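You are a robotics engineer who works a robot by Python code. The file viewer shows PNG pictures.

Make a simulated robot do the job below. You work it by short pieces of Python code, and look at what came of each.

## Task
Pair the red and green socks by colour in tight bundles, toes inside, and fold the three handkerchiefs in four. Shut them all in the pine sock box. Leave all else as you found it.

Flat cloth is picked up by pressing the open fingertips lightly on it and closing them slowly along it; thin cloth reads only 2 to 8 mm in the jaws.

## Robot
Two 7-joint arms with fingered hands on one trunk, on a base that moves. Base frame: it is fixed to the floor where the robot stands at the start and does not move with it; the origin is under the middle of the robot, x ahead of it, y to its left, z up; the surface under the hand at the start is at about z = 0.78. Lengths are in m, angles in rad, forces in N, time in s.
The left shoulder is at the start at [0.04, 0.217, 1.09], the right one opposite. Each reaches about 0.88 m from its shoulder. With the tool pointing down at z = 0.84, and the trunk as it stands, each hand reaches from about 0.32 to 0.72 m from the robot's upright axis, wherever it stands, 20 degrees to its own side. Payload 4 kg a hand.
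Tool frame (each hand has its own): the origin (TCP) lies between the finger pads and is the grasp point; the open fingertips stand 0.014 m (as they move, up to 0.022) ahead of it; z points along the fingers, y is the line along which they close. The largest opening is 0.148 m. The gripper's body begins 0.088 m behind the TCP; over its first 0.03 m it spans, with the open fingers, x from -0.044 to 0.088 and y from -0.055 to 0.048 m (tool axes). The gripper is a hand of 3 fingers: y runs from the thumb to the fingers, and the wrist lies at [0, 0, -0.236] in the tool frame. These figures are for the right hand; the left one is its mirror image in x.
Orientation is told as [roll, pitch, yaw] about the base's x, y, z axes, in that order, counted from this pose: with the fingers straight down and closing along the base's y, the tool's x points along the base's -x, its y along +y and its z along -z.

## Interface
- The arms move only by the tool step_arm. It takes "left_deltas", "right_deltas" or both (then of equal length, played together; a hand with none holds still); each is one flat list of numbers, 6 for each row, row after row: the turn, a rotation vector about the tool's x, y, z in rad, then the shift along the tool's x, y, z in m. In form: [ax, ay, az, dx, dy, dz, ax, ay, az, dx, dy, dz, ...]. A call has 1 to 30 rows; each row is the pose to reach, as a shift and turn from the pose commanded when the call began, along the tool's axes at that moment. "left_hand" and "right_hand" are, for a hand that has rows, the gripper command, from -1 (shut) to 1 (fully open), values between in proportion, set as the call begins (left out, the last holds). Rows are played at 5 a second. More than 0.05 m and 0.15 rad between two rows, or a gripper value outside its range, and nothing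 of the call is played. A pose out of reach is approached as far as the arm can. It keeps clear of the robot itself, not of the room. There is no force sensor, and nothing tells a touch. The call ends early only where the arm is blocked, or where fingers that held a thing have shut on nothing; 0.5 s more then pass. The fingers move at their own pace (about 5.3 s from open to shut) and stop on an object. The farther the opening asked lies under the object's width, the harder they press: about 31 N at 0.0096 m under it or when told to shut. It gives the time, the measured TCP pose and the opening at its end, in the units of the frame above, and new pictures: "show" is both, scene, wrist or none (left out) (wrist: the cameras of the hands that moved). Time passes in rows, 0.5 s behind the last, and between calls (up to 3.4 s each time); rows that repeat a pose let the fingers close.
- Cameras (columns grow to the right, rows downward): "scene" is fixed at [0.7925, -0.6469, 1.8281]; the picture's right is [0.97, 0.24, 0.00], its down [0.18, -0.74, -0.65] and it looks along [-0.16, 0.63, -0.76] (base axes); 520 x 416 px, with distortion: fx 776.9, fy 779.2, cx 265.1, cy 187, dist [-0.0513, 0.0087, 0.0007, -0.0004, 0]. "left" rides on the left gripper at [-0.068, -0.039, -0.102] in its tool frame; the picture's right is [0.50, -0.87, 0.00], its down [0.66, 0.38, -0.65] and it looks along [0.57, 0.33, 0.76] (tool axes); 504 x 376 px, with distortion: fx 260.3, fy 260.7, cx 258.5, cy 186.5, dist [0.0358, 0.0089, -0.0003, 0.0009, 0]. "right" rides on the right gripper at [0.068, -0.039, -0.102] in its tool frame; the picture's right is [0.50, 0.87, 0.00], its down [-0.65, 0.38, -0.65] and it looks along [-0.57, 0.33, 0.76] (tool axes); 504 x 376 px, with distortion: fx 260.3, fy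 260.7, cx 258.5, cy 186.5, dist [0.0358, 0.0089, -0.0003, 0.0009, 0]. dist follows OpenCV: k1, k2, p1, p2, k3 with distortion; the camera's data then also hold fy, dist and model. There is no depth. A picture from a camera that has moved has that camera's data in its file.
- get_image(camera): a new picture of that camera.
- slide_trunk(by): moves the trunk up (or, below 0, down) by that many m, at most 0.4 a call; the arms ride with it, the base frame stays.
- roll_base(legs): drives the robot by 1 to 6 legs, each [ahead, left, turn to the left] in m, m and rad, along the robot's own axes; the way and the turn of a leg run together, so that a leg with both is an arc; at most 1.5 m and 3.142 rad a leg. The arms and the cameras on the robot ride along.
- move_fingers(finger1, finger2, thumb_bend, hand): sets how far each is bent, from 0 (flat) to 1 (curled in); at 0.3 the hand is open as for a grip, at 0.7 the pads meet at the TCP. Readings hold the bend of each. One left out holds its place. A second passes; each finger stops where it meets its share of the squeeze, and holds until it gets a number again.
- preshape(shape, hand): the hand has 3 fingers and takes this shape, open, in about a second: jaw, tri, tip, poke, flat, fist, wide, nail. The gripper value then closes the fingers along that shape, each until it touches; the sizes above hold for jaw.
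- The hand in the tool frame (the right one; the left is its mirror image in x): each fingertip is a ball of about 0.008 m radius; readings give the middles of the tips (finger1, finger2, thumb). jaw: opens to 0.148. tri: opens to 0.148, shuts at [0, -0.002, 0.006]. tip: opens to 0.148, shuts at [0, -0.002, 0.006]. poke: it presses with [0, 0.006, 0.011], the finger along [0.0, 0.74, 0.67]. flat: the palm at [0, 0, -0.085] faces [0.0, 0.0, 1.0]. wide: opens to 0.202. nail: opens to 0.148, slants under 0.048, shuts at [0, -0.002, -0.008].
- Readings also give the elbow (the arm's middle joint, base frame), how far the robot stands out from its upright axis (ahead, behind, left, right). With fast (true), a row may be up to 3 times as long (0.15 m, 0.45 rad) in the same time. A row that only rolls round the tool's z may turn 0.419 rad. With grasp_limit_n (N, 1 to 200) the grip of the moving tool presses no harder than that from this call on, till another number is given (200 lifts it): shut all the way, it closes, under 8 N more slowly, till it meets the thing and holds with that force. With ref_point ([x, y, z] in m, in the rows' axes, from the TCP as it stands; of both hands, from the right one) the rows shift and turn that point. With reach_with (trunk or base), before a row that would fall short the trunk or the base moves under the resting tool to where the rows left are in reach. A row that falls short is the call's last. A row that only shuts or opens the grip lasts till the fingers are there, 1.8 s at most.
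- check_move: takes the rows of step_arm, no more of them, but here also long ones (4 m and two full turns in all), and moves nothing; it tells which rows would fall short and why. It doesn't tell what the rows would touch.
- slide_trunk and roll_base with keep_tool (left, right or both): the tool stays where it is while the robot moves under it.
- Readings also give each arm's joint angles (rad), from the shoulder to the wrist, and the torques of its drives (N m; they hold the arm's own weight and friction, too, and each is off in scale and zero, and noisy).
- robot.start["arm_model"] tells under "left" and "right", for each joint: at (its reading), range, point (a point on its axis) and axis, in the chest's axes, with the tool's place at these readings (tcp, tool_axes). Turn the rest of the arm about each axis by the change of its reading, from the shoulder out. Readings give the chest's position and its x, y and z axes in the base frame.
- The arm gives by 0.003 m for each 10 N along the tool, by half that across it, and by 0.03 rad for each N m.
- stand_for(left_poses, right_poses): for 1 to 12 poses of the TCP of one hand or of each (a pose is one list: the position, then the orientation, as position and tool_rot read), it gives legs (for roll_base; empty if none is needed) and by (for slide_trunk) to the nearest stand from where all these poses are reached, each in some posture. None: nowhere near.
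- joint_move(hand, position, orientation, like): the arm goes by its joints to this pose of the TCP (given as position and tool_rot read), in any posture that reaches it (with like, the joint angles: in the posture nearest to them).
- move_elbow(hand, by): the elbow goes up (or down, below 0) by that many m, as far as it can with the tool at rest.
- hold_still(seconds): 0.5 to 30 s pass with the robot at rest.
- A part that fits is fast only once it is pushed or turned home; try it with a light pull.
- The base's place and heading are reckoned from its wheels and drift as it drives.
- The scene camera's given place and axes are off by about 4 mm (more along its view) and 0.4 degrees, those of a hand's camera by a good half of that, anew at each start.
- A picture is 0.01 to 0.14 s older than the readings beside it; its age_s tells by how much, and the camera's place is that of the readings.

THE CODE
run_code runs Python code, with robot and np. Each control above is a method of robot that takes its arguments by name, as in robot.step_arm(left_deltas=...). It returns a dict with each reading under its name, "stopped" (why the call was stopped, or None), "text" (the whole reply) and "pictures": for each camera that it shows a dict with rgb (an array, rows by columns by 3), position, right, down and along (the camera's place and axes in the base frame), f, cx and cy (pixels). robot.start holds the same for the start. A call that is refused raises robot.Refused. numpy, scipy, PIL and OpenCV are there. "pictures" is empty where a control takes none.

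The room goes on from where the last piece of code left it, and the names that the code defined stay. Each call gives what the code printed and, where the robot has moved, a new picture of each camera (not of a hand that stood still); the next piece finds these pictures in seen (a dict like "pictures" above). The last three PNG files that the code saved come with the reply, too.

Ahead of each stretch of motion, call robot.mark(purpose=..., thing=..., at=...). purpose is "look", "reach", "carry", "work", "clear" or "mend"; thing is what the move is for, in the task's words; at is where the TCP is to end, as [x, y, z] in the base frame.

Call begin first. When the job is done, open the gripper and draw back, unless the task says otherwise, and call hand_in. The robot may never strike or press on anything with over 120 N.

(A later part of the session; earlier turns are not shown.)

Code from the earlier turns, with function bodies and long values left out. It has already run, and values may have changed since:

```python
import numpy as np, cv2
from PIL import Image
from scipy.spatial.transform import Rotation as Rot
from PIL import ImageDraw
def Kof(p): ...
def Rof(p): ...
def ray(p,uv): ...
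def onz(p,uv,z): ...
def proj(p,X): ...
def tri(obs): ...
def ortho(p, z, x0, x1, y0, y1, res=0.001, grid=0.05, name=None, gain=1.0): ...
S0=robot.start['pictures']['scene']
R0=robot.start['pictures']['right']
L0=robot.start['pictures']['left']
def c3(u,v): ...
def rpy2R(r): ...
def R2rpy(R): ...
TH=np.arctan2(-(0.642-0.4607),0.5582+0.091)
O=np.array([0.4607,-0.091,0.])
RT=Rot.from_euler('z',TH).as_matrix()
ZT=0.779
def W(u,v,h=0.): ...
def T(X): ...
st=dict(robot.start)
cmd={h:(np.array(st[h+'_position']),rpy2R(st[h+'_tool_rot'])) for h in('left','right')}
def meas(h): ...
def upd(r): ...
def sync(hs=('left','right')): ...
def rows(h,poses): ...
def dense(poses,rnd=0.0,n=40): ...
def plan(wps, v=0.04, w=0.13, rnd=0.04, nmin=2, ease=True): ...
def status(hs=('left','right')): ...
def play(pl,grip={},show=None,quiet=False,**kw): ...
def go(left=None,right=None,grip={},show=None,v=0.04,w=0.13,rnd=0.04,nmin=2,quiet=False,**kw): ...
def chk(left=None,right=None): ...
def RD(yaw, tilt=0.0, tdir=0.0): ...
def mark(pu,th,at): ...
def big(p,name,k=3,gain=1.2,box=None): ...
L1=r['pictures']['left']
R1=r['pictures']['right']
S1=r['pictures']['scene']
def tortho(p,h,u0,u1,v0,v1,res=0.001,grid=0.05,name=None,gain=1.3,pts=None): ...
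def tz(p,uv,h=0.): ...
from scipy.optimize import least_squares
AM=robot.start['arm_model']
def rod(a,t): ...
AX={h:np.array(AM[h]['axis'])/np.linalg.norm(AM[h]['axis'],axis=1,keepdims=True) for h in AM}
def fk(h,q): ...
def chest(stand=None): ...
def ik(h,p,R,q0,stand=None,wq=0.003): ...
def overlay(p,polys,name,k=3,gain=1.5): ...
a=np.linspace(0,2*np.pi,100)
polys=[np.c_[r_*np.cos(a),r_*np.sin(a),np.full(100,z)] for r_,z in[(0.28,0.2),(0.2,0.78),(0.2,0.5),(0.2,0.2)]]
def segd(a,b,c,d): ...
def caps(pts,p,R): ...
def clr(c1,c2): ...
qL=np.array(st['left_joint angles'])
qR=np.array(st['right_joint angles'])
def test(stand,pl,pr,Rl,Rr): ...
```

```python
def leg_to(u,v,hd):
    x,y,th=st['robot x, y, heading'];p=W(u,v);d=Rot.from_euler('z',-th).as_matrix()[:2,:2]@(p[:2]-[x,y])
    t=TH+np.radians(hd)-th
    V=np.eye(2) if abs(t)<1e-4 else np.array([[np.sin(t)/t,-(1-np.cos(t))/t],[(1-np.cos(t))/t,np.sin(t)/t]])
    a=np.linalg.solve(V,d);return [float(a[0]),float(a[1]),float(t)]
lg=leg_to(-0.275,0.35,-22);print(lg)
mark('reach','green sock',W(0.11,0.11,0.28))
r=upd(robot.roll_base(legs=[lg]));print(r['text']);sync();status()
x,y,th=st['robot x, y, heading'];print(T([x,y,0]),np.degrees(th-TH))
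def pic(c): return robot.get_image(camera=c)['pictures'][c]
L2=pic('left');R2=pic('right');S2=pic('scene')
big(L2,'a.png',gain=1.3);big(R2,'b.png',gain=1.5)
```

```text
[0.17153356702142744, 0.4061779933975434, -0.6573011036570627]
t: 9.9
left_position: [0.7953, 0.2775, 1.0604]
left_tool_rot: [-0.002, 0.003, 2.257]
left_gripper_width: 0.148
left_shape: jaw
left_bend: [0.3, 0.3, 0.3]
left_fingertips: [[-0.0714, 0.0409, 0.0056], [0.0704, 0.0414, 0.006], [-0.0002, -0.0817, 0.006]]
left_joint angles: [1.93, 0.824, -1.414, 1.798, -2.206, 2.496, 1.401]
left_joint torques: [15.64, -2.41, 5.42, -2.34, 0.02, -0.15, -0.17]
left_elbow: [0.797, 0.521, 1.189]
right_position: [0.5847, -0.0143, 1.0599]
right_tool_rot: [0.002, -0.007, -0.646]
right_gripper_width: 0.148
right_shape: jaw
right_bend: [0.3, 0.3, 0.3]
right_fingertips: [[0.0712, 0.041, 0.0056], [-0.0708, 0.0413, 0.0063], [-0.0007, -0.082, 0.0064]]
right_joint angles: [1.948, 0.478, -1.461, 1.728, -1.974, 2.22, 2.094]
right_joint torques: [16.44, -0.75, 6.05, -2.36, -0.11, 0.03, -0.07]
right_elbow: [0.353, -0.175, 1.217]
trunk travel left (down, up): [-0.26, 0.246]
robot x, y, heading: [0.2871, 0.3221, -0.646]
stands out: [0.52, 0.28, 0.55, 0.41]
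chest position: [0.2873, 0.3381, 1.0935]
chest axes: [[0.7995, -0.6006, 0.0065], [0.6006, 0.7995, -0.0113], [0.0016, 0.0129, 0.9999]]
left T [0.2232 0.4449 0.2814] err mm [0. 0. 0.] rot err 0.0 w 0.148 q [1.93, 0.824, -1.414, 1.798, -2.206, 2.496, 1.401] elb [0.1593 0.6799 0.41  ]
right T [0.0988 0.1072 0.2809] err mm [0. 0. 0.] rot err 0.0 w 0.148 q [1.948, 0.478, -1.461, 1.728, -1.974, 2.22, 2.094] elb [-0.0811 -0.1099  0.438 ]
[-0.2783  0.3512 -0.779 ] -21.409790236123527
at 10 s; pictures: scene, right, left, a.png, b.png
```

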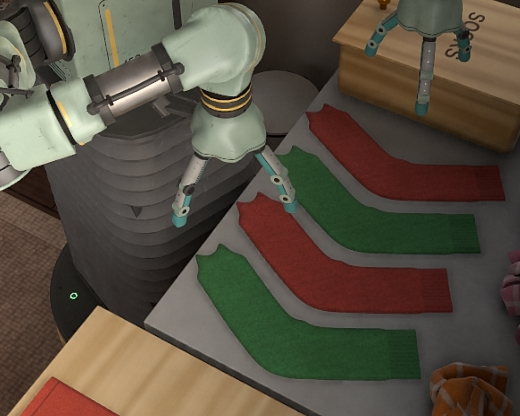

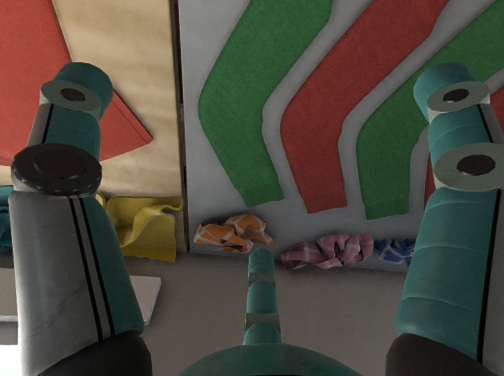

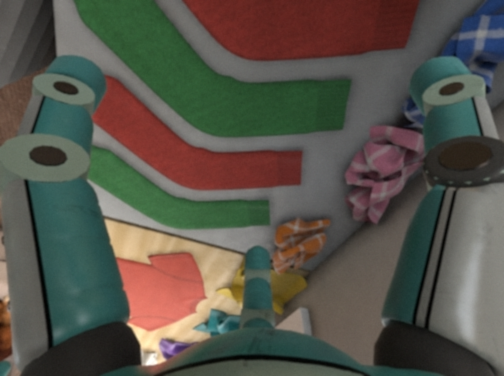

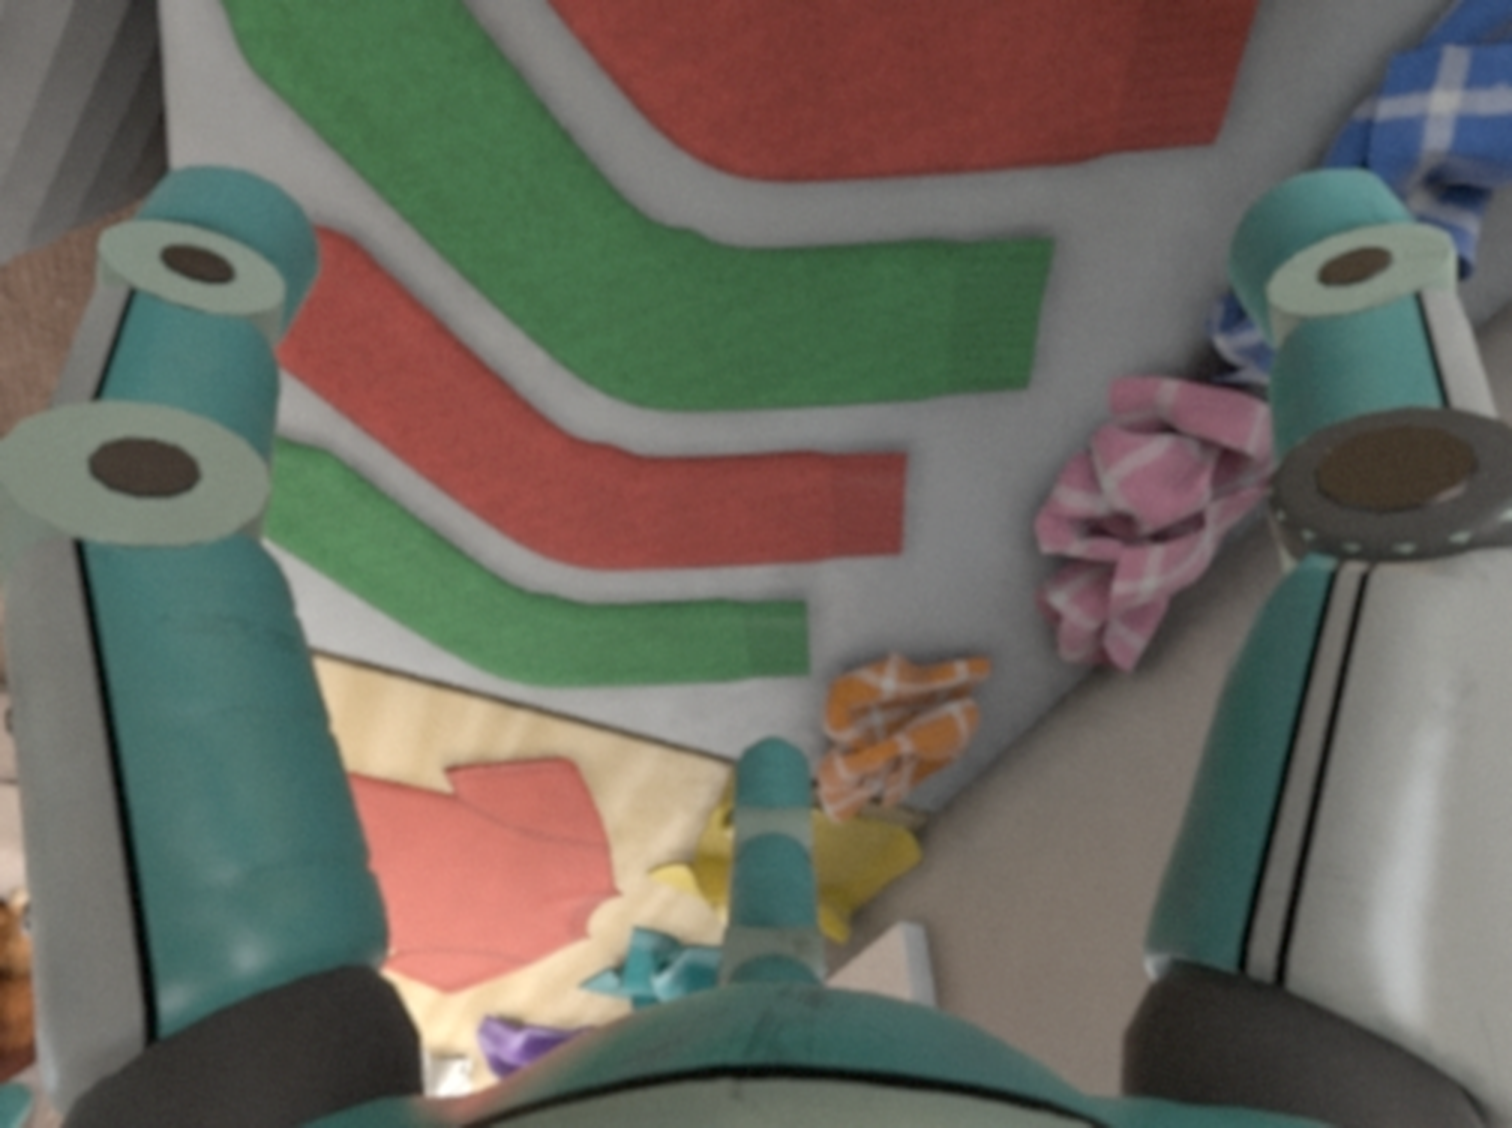

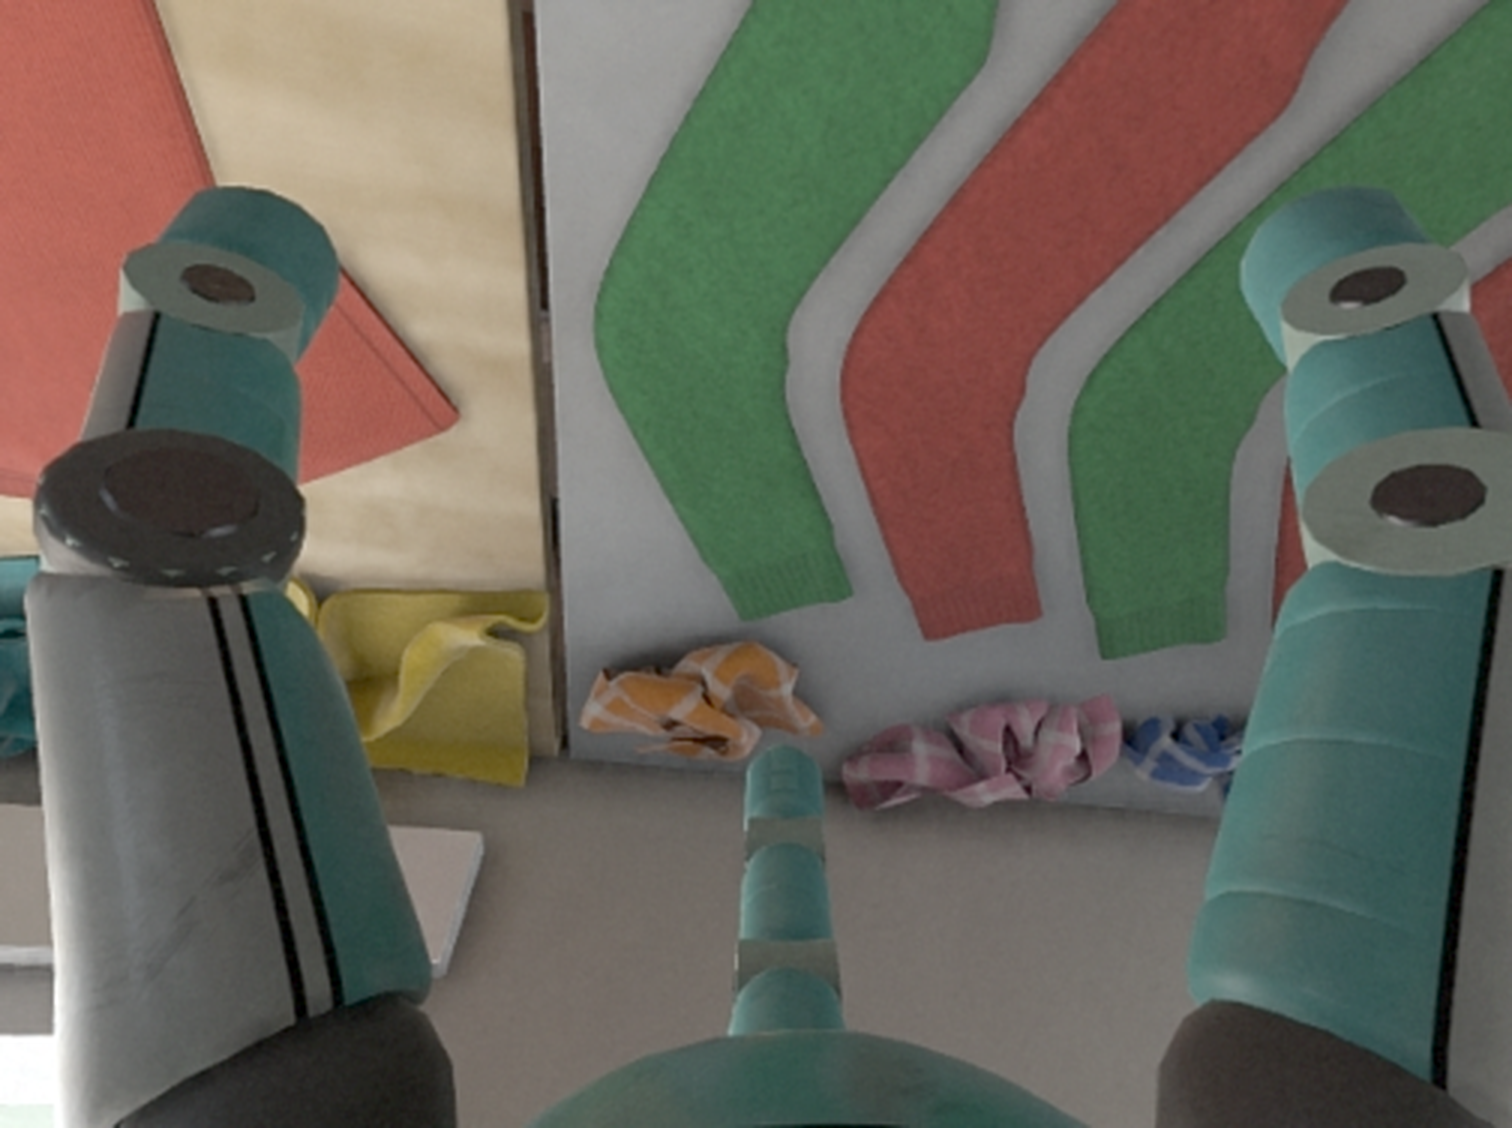

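```python
OBS={
'S0':{'G1ha':(588,766),'G1hb':(661,732),'G1ca':(1262,1135),'G1cb':(1247,989),'R1ha':(710,608),'R1hb':(777,576),'R1ca':(1358,935),'R1cb':(1339,805),'G2ha':(820,465),'G2hb':(881,437),'G2ca':(1442,758),'G2cb':(1421,643),'R2ha':(918,338),'R2hb':(976,311),'R2ca':(1516,601),'R2cb':(1495,496),'C':(433,966)},
'R0':{'G1ha':(977,435),'G1hb':(985,506),'G1ca':(481,766),'G1cb':(592,788),'R1ha':(1111,577),'R1hb':(1112,631),'R1ca':(626,833),'R1cb':(722,854),'G2ha':(1216,685),'G2hb':(1214,728),'R2ca':(846,941),'R2cb':(921,956),'C':(770,203)},
'R1':{'G1ha':(966,380),'G1hb':(974,449),'G1ca':(505,705),'G1cb':(611,724),'R1ha':(1091,517),'R1hb':(1092,571),'R1ca':(640,774),'R1cb':(731,793),'G2ha':(1189,625),'G2hb':(1187,666),'R2ca':(846,883),'R2cb':(918,899),'C':(778,163)},
'L1':{'G1ha':(587,490),'G1hb':(665,490),'G1ca':(843,823),'G1cb':(896,785),'R1ha':(780,397),'R1hb':(863,396),'R1ca':(984,786),'R1cb':(1049,742),'G2ha':(1014,283),'G2hb':(1107,283),'G2ca':(1143,743),'R2ha':(1315,136),'R2hb':(1423,135),'C':(405,566)},
'R2':{'G1ca':(743,621),'G1cb':(853,596),'R1ca':(926,641),'R1cb':(1042,617),'G2ca':(1102,659),'G2cb':(1225,638)},
'L2':{'G1ca':(809,674),'G1cb':(807,601),'R1ca':(902,553),'R1cb':(907,453),'G2ca':(1029,387),'G2cb':(1055,238),'R2ca':(1217,142)}}
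PIC={'S0':(S0,'scene',0),'R0':(R0,'right',0),'R1':(R1,'right',0),'L1':(L1,'left',0),'R2':(R2,'right',1),'L2':(L2,'left',1)}
def corr(p,c,dr=None):
    q=dict(p);R=Rof(p).T;U,_,Vt=np.linalg.svd(R);R=U@Vt
    pos=np.array(p['position'])+R@c[:3];R=R@Rot.from_rotvec(c[3:]).as_matrix()
    if dr is not None:
        Z=Rot.from_euler('z',dr[2]).as_matrix();c0=np.array([0.6,0.2,0]);pos=Z@(pos-c0)+c0+[dr[0],dr[1],0];R=Z@R
    q['position']=pos;q['right'],q['down'],q['along']=R.T;return q
def BA(extra=None):
    names=sorted({k for o in OBS.values() for k in o})
    x0=np.r_[np.zeros(21),0.782,0.779,np.array([onz(S0,c3(*OBS['S0'][n]),0.78)[:2] for n in names]).ravel()]
    def f(x):
        C={'scene':x[:6],'right':x[6:12],'left':x[12:18]};res=[]
        for k,(p,c,s) in PIC.items():
            q=corr(p,C[c],x[18:21] if s else None)
            for n,uv in OBS[k].items():
                i=names.index(n);X=np.r_[x[23+2*i:25+2*i],x[22] if n=='C' else x[21]]
                res+=list((proj(q,X)-c3(*uv))/0.6)
        res+=list(x[:6]/[.004,.004,.006,.007,.007,.007])+list(x[6:12]/([.0025]*3+[.004]*3))+list(x[12:18]/([.0025]*3+[.004]*3))+list(x[18:21]/[.02,.02,.03])
        if extra: res+=extra(x,C)
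        return np.array(res)
    s=least_squares(f,x0,x_scale=0.003);cov=np.linalg.inv(s.jac.T@s.jac)
    print('rms',np.sqrt(np.mean(s.fun**2)),'max',abs(s.fun).max());print(s.x[:23]);print(np.sqrt(np.diag(cov))[:23])
    return s.x,{n:s.x[23+2*i:25+2*i] for i,n in enumerate(names)}
xb,PT=BA()
for n in PT: print(n,T(np.r_[PT[n],0.78])[:2])
def tips(h,r=None):
    r=r or st;return np.array(r[h+'_position'])+np.array(r[h+'_fingertips'])@rpy2R(r[h+'_tool_rot']).T
def circles(p,X,name,rad=0.008,k=4,gain=1.3,box=None):
    im=np.clip(255*(p['rgb']/255.)**(1/gain),0,255).astype(np.uint8);I=Image.fromarray(im).resize((im.shape[1]*k,im.shape[0]*k),Image.LANCZOS);D=ImageDraw.Draw(I)
    for x in X:
        c=(proj(p,x)+.5)*k;r_=rad*p['f']/np.linalg.norm(x-p['position'])*k
        if np.isfinite(c).all():D.ellipse([c[0]-r_,c[1]-r_,c[0]+r_,c[1]+r_],outline='red')
    if box:I=I.crop([b*k for b in box])
    I.save(name)
circles(corr(S0,xb[:6]),np.r_[tips('left',robot.start),tips('right',robot.start)],'a.png',box=(0,0,300,320))
def drift(X,dr):
    c0=np.array([0.6,0.2,0]);return (X-c0)@Rot.from_euler('z',dr[2]).as_matrix().T+c0+[dr[0],dr[1],0]
circles(corr(S2,xb[:6]),drift(np.r_[tips('left'),tips('right')],xb[18:21]),'b.png',box=(140,0,500,260))
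```

```text
rms 0.7090411210435654 max 1.9348198305069295
[ 0.0018 -0.002   0.0016  0.0035 -0.0013  0.0012 -0.0015 -0.0016 -0.0003  0.0055  0.0001  0.0029  0.0007 -0.0003 -0.001   0.0026 -0.0008 -0.0014  0.0045
 -0.0007  0.0032  0.782   0.7777]
[0.0034 0.0032 0.0048 0.0023 0.0027 0.0026 0.0019 0.0019 0.0019 0.0021 0.0025 0.0022 0.0021 0.002  0.002  0.0024 0.0029 0.0026 0.0017 0.002  0.0039 0.0027
 0.0029]
C [-0.0043  0.0071]
G1ca [0.4055 0.1287]
G1cb [0.3689 0.1985]
G1ha [-0.0017  0.1513]
G1hb [0.0206 0.1906]
G2ca [0.4063 0.389 ]
G2cb [0.3689 0.4583]
G2ha [-0.0009  0.4103]
G2hb [0.0201 0.4499]
R1ca [0.4059 0.2588]
R1cb [0.369 0.328]
R1ha [-0.0012  0.2806]
R1hb [0.0204 0.3204]
R2ca [0.4062 0.5179]
R2cb [0.3706 0.5897]
R2ha [-0.0009  0.5403]
R2hb [0.021  0.5792]
at 10 s; pictures: a.png, b.png
```

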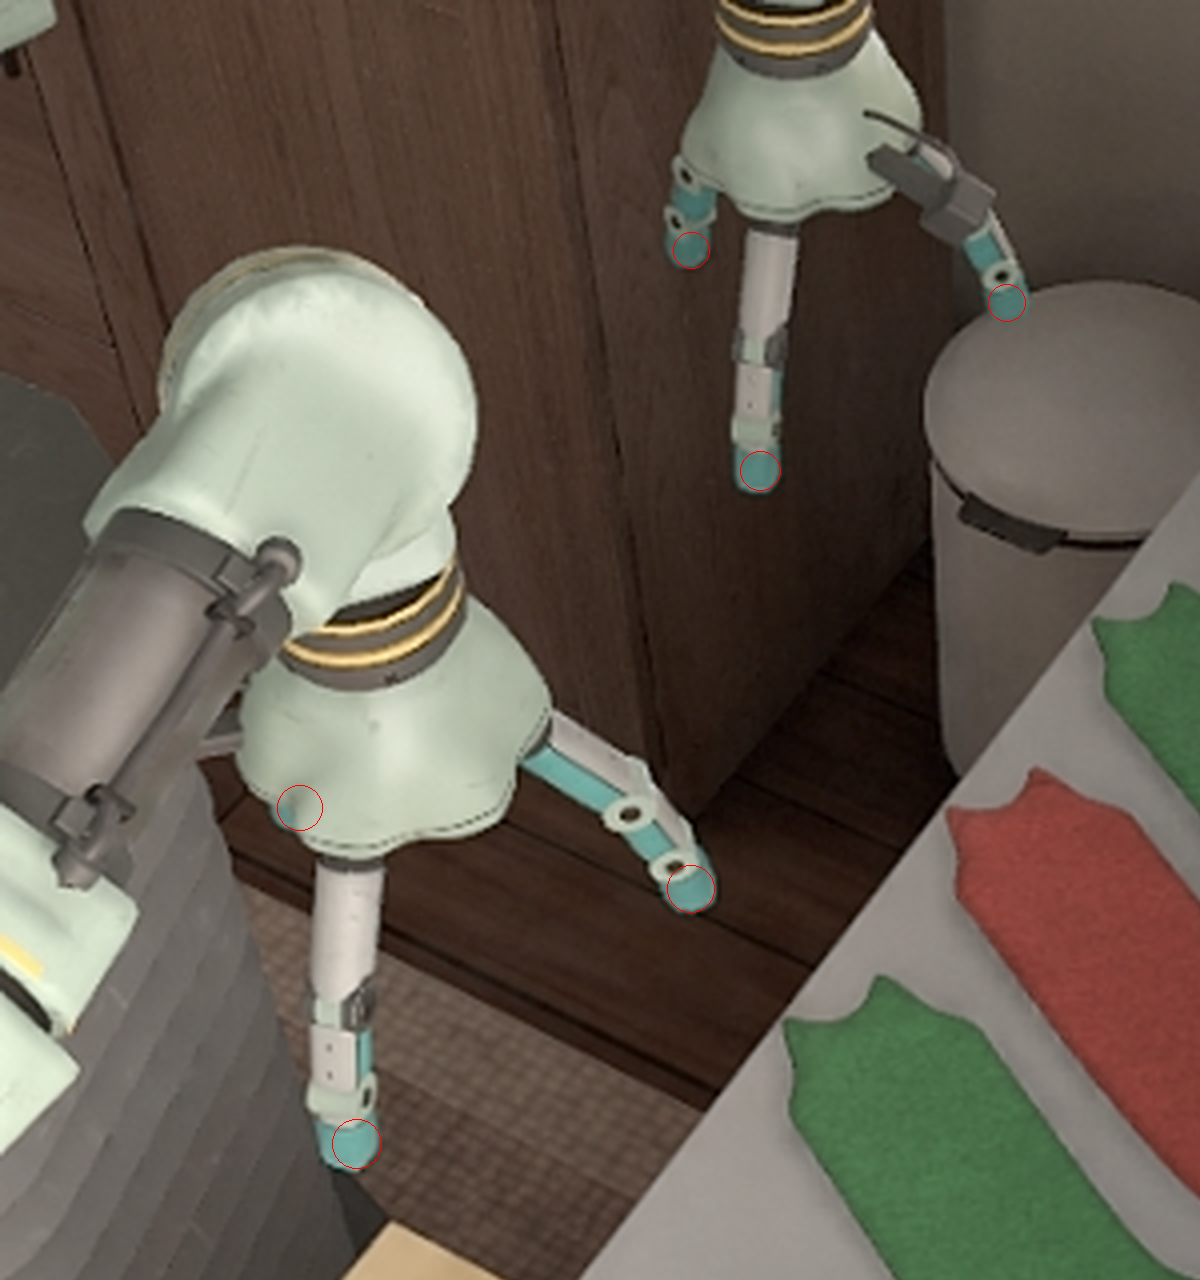

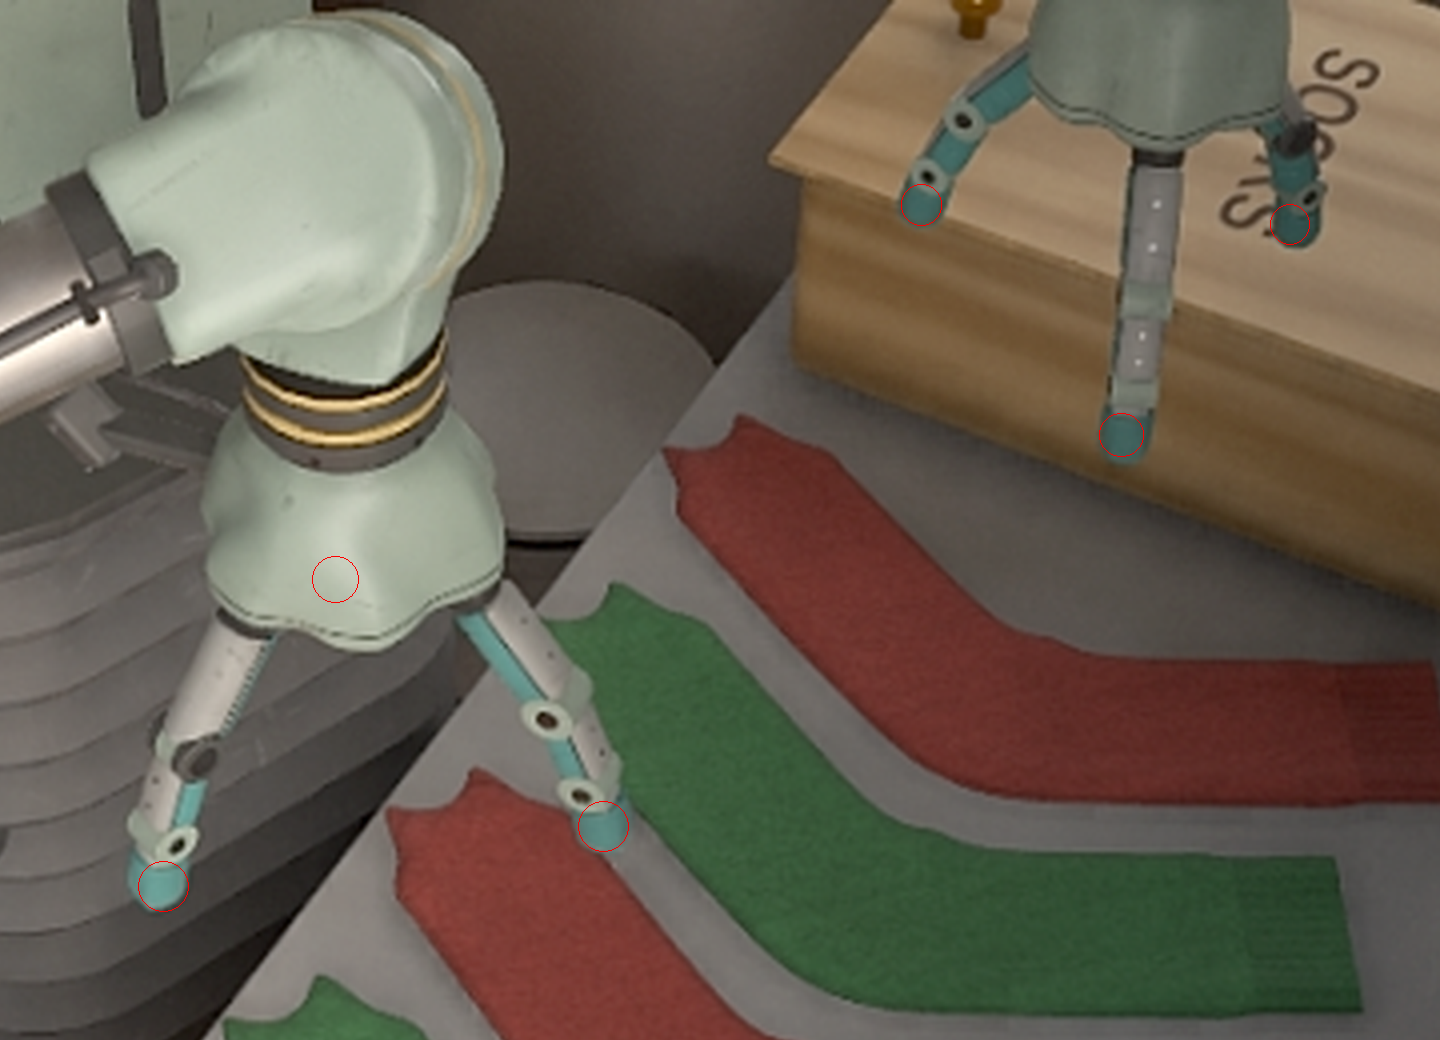

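```python
O_true=W(-0.003,0.007);O_true[2]=0;TH_true=TH-0.002
CC={'scene':xb[:6].copy(),'right':xb[6:12].copy(),'left':xb[12:18].copy()}
def setdrift(dr):
    global O,RT,TH,DR,DRI
    DR=np.array(dr);c0=np.array([0.6,0.2,0]);Z=Rot.from_euler('z',-DR[2]).as_matrix()
    t=-Z@np.array([DR[0],DR[1],0]);DRI=np.array([t[0],t[1],-DR[2]])
    O=drift(O_true,DRI);TH=TH_true-DR[2];RT=Rot.from_euler('z',TH).as_matrix()
setdrift(xb[18:21]);ZT=0.779
def fix(p,c): return corr(p,CC[c],DRI if c=='scene' else None)
def pic(c): return fix(robot.get_image(camera=c)['pictures'][c],c)
S=fix(S0,'scene')
def socksmask(p,col):
    a=p['rgb'].astype(float);r_,g,b=a[...,0],a[...,1],a[...,2]
    return (g>1.25*r_)&(g>1.2*b) if col=='g' else (r_>1.6*g)&(r_>1.6*b)&(g<1.25*b+6)
def outlines(p,col,h=0.003):
    m=cv2.morphologyEx(socksmask(p,col).astype(np.uint8),cv2.MORPH_OPEN,np.ones((2,2),np.uint8))
    cs,_=cv2.findContours(m,cv2.RETR_EXTERNAL,cv2.CHAIN_APPROX_NONE)
    return [tz(p,c[:,0].astype(float),h)[:,:2] for c in cs if cv2.contourArea(c)>300]
GO=outlines(S,'g');RO=outlines(S,'r')
for c in GO:
    for u in(0.03,0.05,0.07,0.1,0.15,0.21,0.27,0.33,0.35,0.37):
        s=c[abs(c[:,0]-u)<0.002,1];print(u,round(s.min(),4),round(s.max(),4),round((s.min()+s.max())/2,4))
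tortho(S,0.003,-0.03,0.45,0,0.62,res=0.0005,grid=0.02,name='a.png')
r=chk(left=[(W(0.3,0.3,0.16),RD(150)),(W(0.35,0.14,0.08),RD(117)),(W(0.35,0.14,0.015),RD(117)),(W(0.35,0.14,0.14),RD(117)),(W(0.35,0.40,0.14),RD(117)),(W(0.35,0.40,0.015),RD(117))],right=[(W(0.08,0.12,0.16),RD(20)),(W(0.06,0.14,0.08),RD(63)),(W(0.06,0.14,0.015),RD(63)),(W(0.06,0.14,0.14),RD(63)),(W(0.06,0.40,0.14),RD(63)),(W(0.06,0.40,0.015),RD(63))])
```

```text
0.03 0.1069 0.1819 0.1444
0.05 0.094 0.1788 0.1364
0.07 0.0837 0.1801 0.1319
0.1 0.0668 0.165 0.1159
0.15 0.0402 0.1387 0.0894
0.21 0.0206 0.1196 0.0701
0.27 0.0399 0.1375 0.0887
0.33 0.0724 0.1685 0.1204
0.35 0.0833 0.179 0.1311
0.37 0.0948 0.1903 0.1426
0.03 0.3659 0.4416 0.4037
0.05 0.3546 0.4364 0.3955
0.07 0.3432 0.4388 0.391
0.1 0.3258 0.4246 0.3752
0.15 0.301 0.3978 0.3494
0.21 0.2803 0.3779 0.3291
0.27 0.2986 0.3965 0.3476
0.33 0.3322 0.4286 0.3804
0.35 0.3436 0.4397 0.3917
0.37 0.3551 0.4509 0.403
every row is in reach
left fingertips at the last pose, as now bent (base frame): [[0.848, 0.267, 0.787], [0.876, 0.127, 0.787], [0.983, 0.221, 0.787]]
right fingertips at the last pose, as now bent (base frame): [[0.544, 0.26, 0.788], [0.641, 0.364, 0.787], [0.683, 0.228, 0.787]]
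at 10 s; pictures: scene, a.png
```

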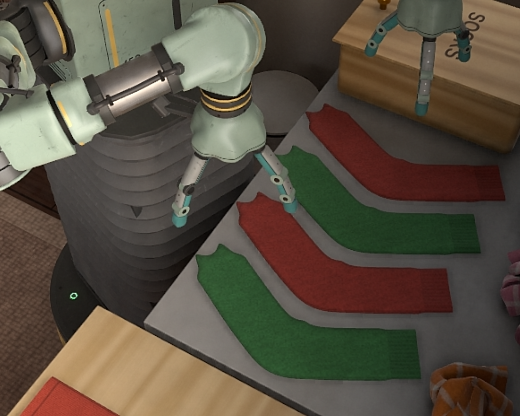

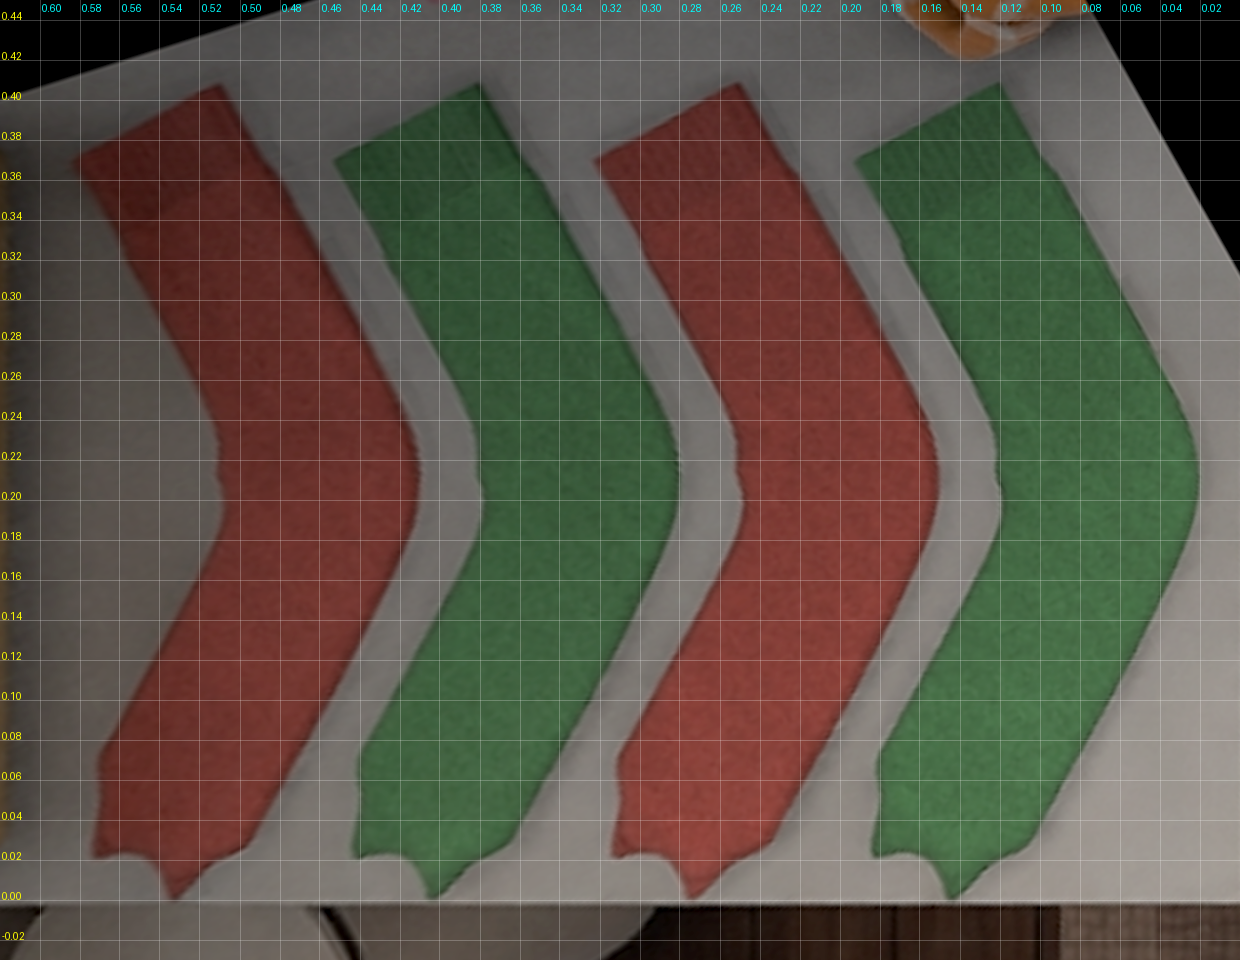

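```python
def G(w): return -1+2*w/0.148
def lowtip(h): return T(tips(h))[:,2]-0.008
pT=(0.052,0.141);pC=(0.352,0.134)
mark('reach','green sock',W(*pT,0.02))
r=go(left=[(W(0.32,0.25,0.19),RD(135)),(W(*pC,0.085),RD(118)),(W(*pC,0.036),RD(118))],right=[(W(0.07,0.125,0.19),RD(28)),(W(*pT,0.085),RD(62)),(W(*pT,0.036),RD(62))],grip={'left':G(0.05),'right':G(0.05)},v=0.032,show='both')
for h in('left','right'): print(st[h+'_fingertips'],st[h+'_bend'],lowtip(h),st[h+'_joint torques'])
```

```text
left T [0.3477 0.1397 0.0734] err mm [-2.5  6.7 37.4] rot err 0.02 w 0.05 q [1.555, -0.267, -1.541, 0.089, -2.213, 1.878, 0.613] elb [0.1183 0.2919 0.307 ]
right T [0.0543 0.1389 0.0692] err mm [ 1.7 -2.6 33.2] rot err 0.003 w 0.0495 q [1.625, 0.49, -1.682, 2.138, -2.121, 1.765, 1.22] elb [-0.0521 -0.1278  0.326 ]
[[-0.0278, 0.0168, 0.0061], [0.0282, 0.0162, 0.0063], [-0.0001, -0.0333, 0.0064]] [0.57, 0.57, 0.57] [0.0587 0.0596 0.0592] [23.17, -0.52, 0.67, -0.87, 0.01, 0.0, -0.06]
[[0.0296, 0.0167, 0.0058], [-0.0292, 0.0161, 0.0055], [-0.0004, -0.0325, 0.006]] [0.56, 0.56, 0.56] [0.0554 0.0556 0.0553] [15.17, 0.39, 6.86, -0.41, -0.09, 0.0, -0.09]
at 14 s; pictures: scene, right, left
```

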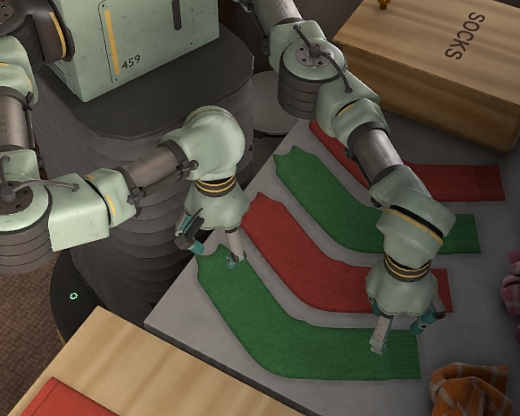

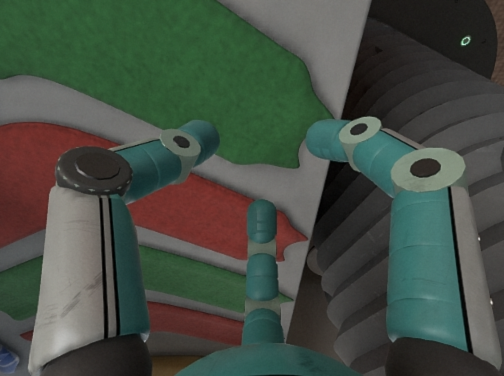

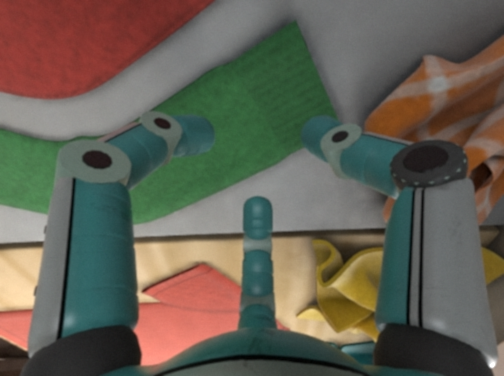

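```python
print(r['text']);print([k for k in r.keys()])
sync()
r2=chk(left=[(W(*pC,0.036),RD(118)),(W(*pC,0.014),RD(118))],right=[(W(*pT,0.036),RD(62)),(W(*pT,0.014),RD(62))])
r2=chk(left=[(W(0.335,0.127,0.036),RD(118)),(W(0.335,0.127,0.014),RD(118))])
```

```text
t: 14.1
left_position: [0.827, -0.0432, 0.8524]
left_tool_rot: [-0.005, 0.019, 1.782]
left_gripper_width: 0.05
left_shape: jaw
left_bend: [0.57, 0.57, 0.57]
left_fingertips: [[-0.0278, 0.0168, 0.0061], [0.0282, 0.0162, 0.0063], [-0.0001, -0.0333, 0.0064]]
left_joint angles: [1.555, -0.267, -1.541, 0.089, -2.213, 1.878, 0.613]
left_joint torques: [23.17, -0.52, 0.67, -0.87, 0.01, 0.0, -0.06]
left_elbow: [0.648, 0.166, 1.086]
left hand out of reach, approached as far as the arm can: row 14 (row 14: the arm is stretched; short by 0.005 m and 0.0 rad)
right_position: [0.5446, 0.0364, 0.8482]
right_tool_rot: [-0.002, 0.002, 0.805]
right_gripper_width: 0.0495
right_shape: jaw
right_bend: [0.56, 0.56, 0.56]
right_fingertips: [[0.0296, 0.0167, 0.0058], [-0.0292, 0.0161, 0.0055], [-0.0004, -0.0325, 0.006]]
right_joint angles: [1.625, 0.49, -1.682, 2.138, -2.121, 1.765, 1.22]
right_joint torques: [15.17, 0.39, 6.86, -0.41, -0.09, 0.0, -0.09]
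right_elbow: [0.3691, -0.191, 1.105]
left joints allow a turn about the tool's z of: [3.665, -1.92]
right joints allow a turn about the tool's z of: [2.269, -4.363]
trunk travel left (down, up): [-0.26, 0.246]
robot x, y, heading: [0.2871, 0.3221, -0.646]
stands out: [0.71, 0.28, 0.3, 0.41]
chest position: [0.2872, 0.3362, 1.0937]
chest axes: [[0.7996, -0.6006, 0.0055], [0.6006, 0.7995, -0.0098], [0.0015, 0.0111, 0.9999]]
['stopped', 'text', 't', 'left_position', 'left_tool_rot', 'left_gripper_width', 'left_shape', 'left_bend', 'left_fingertips', 'left_joint angles', 'left_joint torques', 'left_elbow', 'left hand out of reach, approached as far as the arm can', 'right_position', 'right_tool_rot', 'right_gripper_width', 'right_shape', 'right_bend', 'right_fingertips', 'right_joint angles', 'right_joint torques', 'right_elbow', "left joints allow a turn about the tool's z of", "right joints allow a turn about the tool's z of", 'trunk travel left (down, up)', 'robot x, y, heading', 'stands out', 'chest position', 'chest axes', 'pictures']
left hand would fall short: row 1, 2 (row 1: the arm is stretched; short by 0.031 m and 0.017 rad; no clear posture reaches the last pose from here; it does with the base 0.1 m ahead and 0.0 to the left; it does with the tool turned by [-0.279, -0.436, 0.0] rad about the base axes; with reach_with the robot looks for a place from which the rows are in reach)
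left fingertips at the last pose, as now bent (base frame): [[0.811, -0.029, 0.787], [0.823, -0.084, 0.785], [0.865, -0.046, 0.786]]
right fingertips at the last pose, as now bent (base frame): [[0.511, 0.03, 0.787], [0.551, 0.072, 0.787], [0.566, 0.017, 0.787]]
left hand would fall short: row 1, 2 (row 1: the arm is stretched; short by 0.011 m and 0.0 rad; the last pose is in reach with the trunk moved by -0.05 m; with reach_with the robot looks for a place from which the rows are in reach)
left fingertips at the last pose, as now bent (base frame): [[0.793, -0.031, 0.787], [0.805, -0.086, 0.786], [0.847, -0.048, 0.786]]
at 14 s; pictures: scene
```

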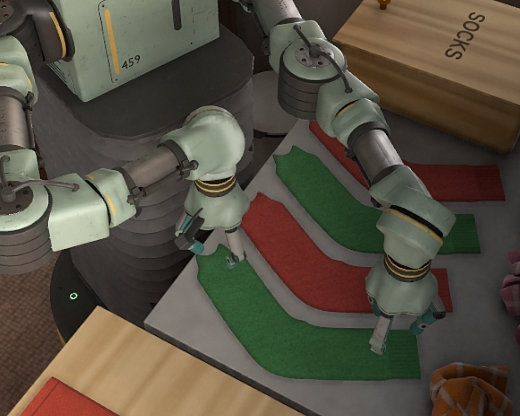

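```python
_play_old=play
def play(pl,grip={},show=None,quiet=False,**kw):
    n=len(next(iter(pl.values())));i=0;r=None
    while i<n:
        j=min(n,i+30)
        for h in pl:
            for k in range(i,j):
                if np.linalg.norm(Rot.from_matrix(cmd[h][1].T@pl[h][k][1]).as_rotvec())>3.0: j=k;break
        a={h+'_deltas':rows(h,pl[h][i:j]) for h in pl}
        if i==0:
            for h,g in grip.items(): a[h+'_hand']=float(g)
        if show and j==n: a['show']=show
        r=upd(robot.step_arm(**a,**kw))
        for h in pl: cmd[h]=pl[h][j-1]
        short=[k+': '+str(r[k]) for k in r if 'out of reach' in k or 'short' in k]
        odd=[k+': '+str(r[k]) for k in r if k not in robot.start and 'joints allow' not in k]
        if odd: print(odd)
        if r['stopped'] or short:
            status(pl.keys());sync(pl.keys());raise RuntimeError('stopped/short')
        i=j
    if not quiet: status(pl.keys())
    return r
def pre(pl):
    # dry check of a planned move
    n=len(next(iter(pl.values())));idx=sorted(set(np.linspace(0,n-1,min(n,30)).round().astype(int)))
    t=robot.check_move(**{h+'_deltas':rows(h,[pl[h][i] for i in idx]) for h in pl})['text']
    ok=t.startswith('every row')
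    if not ok: print('\n'.join(l for l in t.split('\n') if 'fingertips' not in l))
    return ok
def go(left=None,right=None,grip={},show=None,v=0.04,w=0.13,rnd=0.04,nmin=2,quiet=False,check=True,**kw):
    wps={h:(x if isinstance(x,list) else [x]) for h,x in(('left',left),('right',right)) if x is not None}
    pl=plan(wps,v,w,rnd,nmin)
    if check and not pre(pl): raise RuntimeError('not in reach; nothing moved')
    return play(pl,grip,show,quiet,**kw)
def base():
    x,y,th=st['robot x, y, heading'];print('base',T([x,y,0])[:2],round(np.degrees(th-TH),1),'chest z',st['chest position'][2])
base()
mark('reach','green sock',W(*pC,0.02))
r=upd(robot.roll_base(legs=[leg_to(-0.275,0.285,-22)],keep_tool='both'));base();status();sync()
r=go(left=(W(*pC,0.028),RD(118)),right=(W(*pT,0.028),RD(62)),v=0.02,show='both')
for h in('left','right'): print(lowtip(h),st[h+'_joint torques'])
S=fix(r['pictures']['scene'],'scene')
circles(S,np.r_[tips('left'),tips('right')],'a.png',box=(160,200,480,400))
for h,n in(('left','b.png'),('right','c.png')):
    tortho(fix(r['pictures'][h],h),0.003,*((0.24,0.46) if h=='left' else (-0.03,0.19)),0.02,0.3,res=0.0004,grid=0.02,name=n,pts=T(tips(h)))
```

```text
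base [-0.2716  0.3432] -21.1 chest z 1.0937
base [-0.2783  0.2886] -22.0 chest z 1.0947
left T [0.3539 0.1379 0.0719] err mm [ 5.4 -3.5 -1.5] rot err 0.022 w 0.05 q [1.546, 0.182, -1.527, 0.892, -2.243, 1.929, 0.96] elb [0.194  0.3728 0.303 ]
right T [0.0574 0.1397 0.0688] err mm [ 3.1 -0.1 -0.4] rot err 0.002 w 0.0495 q [1.614, 0.281, -1.653, 2.105, -2.138, 1.803, 1.365] elb [-0.0136 -0.1283  0.324 ]
left T [0.3521 0.1357 0.0284] err mm [0.6 1.6 0.4] rot err 0.004 w 0.05 q [1.471, 0.169, -1.524, 0.873, -2.257, 1.852, 0.991] elb [0.191  0.3688 0.276 ]
right T [0.0503 0.1433 0.0291] err mm [-1.   2.7  1.1] rot err 0.003 w 0.0495 q [1.539, 0.272, -1.71, 2.117, -2.224, 1.765, 1.414] elb [-0.0113 -0.1256  0.295 ]
[0.0143 0.014  0.0141] [23.1, -0.53, 4.04, -0.4, 0.13, 0.0, -0.12]
[0.0154 0.0155 0.0151] [16.2, -0.14, 6.49, 0.43, -0.11, 0.04, -0.19]
Traceback (most recent call last):
  File "code15", line 46, in <module>
    tortho(fix(r['pictures'][h],h),0.003,*((0.24,0.46) if h=='left' else (-0.03,0.19)),0.02,0.3,res=0.0004,grid=0.02,name=n,pts=T(tips(h)))
    ~~~~~~^^^^^^^^^^^^^^^^^^^^^^^^^^^^^^^^^^^^^^^^^^^^^^^^^^^^^^^^^^^^^^^^^^^^^^^^^^^^^^^^^^^^^^^^^^^^^^^^^^^^^^^^^^^^^^^^^^^^^^^^^^^^^^^^^
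  File "code7", line 16, in tortho
    for q in (pts or []):
              ^^^^^^^^^
ValueError: The truth value of an array with more than one element is ambiguous. Use a.any() or a.all()
at 19 s; pictures: scene, right, left, a.png
```

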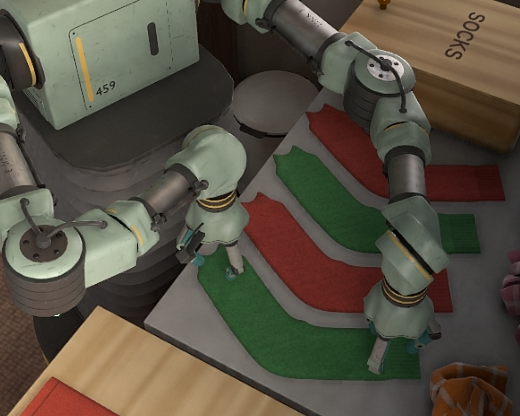

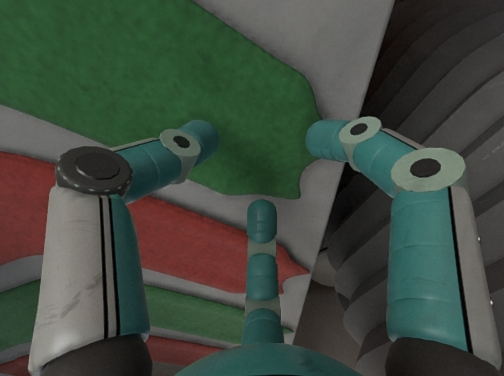

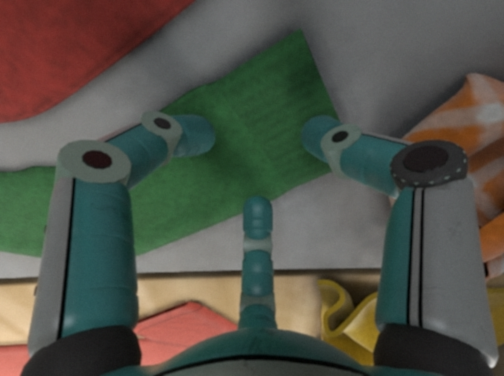

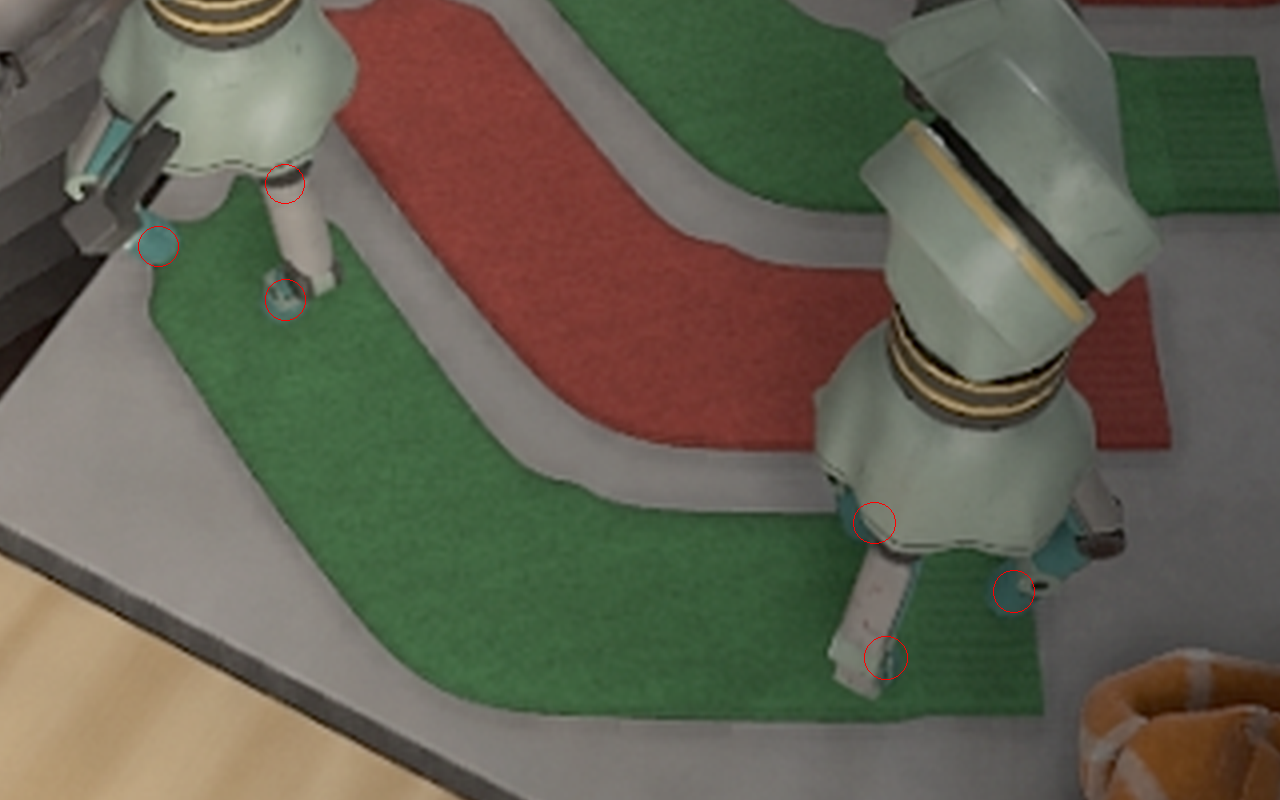

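```python
def blend(hs=('left','right'),k=0.6):
    for h in hs:
        p,R=meas(h);pc,Rc=cmd[h]
        cmd[h]=(pc+k*(p-pc),Rc@Rot.from_rotvec(k*Rot.from_matrix(Rc.T@R).as_rotvec()).as_matrix())
_t=tortho
def tortho(*a,pts=None,**k): return _t(*a,pts=None if pts is None else list(pts),**k)
blend()
mark('reach','green sock',W(*pT,0.015))
r=go(left=(W(*pC,0.015),RD(118)),right=(W(*pT,0.015),RD(62)),v=0.005,show='both')
for h in('left','right'): print(lowtip(h),st[h+'_joint torques'],st[h+'_fingertips'],st[h+'_bend'])
big(r['pictures']['left'],'a.png',k=4,box=(120,20,400,260));big(r['pictures']['right'],'b.png',k=4,box=(120,20,400,260))
```

```text
left T [0.3519 0.1342 0.0173] err mm [-0.   0.2  2.3] rot err 0.004 w 0.05 q [1.454, 0.159, -1.524, 0.855, -2.258, 1.831, 0.995] elb [0.1899 0.3652 0.269 ]
right T [0.0511 0.1424 0.0174] err mm [-0.5  1.6  2.4] rot err 0.002 w 0.0495 q [1.518, 0.274, -1.728, 2.107, -2.244, 1.749, 1.412] elb [-0.0123 -0.1258  0.287 ]
[0.0029 0.003  0.003 ] [21.05, -0.62, 3.56, -0.55, -0.03, -0.15, -0.07] [[-0.0287, 0.0159, 0.0064], [0.0282, 0.0162, 0.0063], [-0.0001, -0.0333, 0.0064]] [0.57, 0.57, 0.57]
[0.0032 0.0038 0.0034] [14.65, 0.8, 5.12, 0.38, -0.21, 0.11, -0.2] [[0.0278, 0.016, 0.0063], [-0.0292, 0.0161, 0.0055], [-0.0004, -0.0325, 0.006]] [0.57, 0.56, 0.56]
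at 20 s; pictures: scene, right, left, a.png, b.png
```

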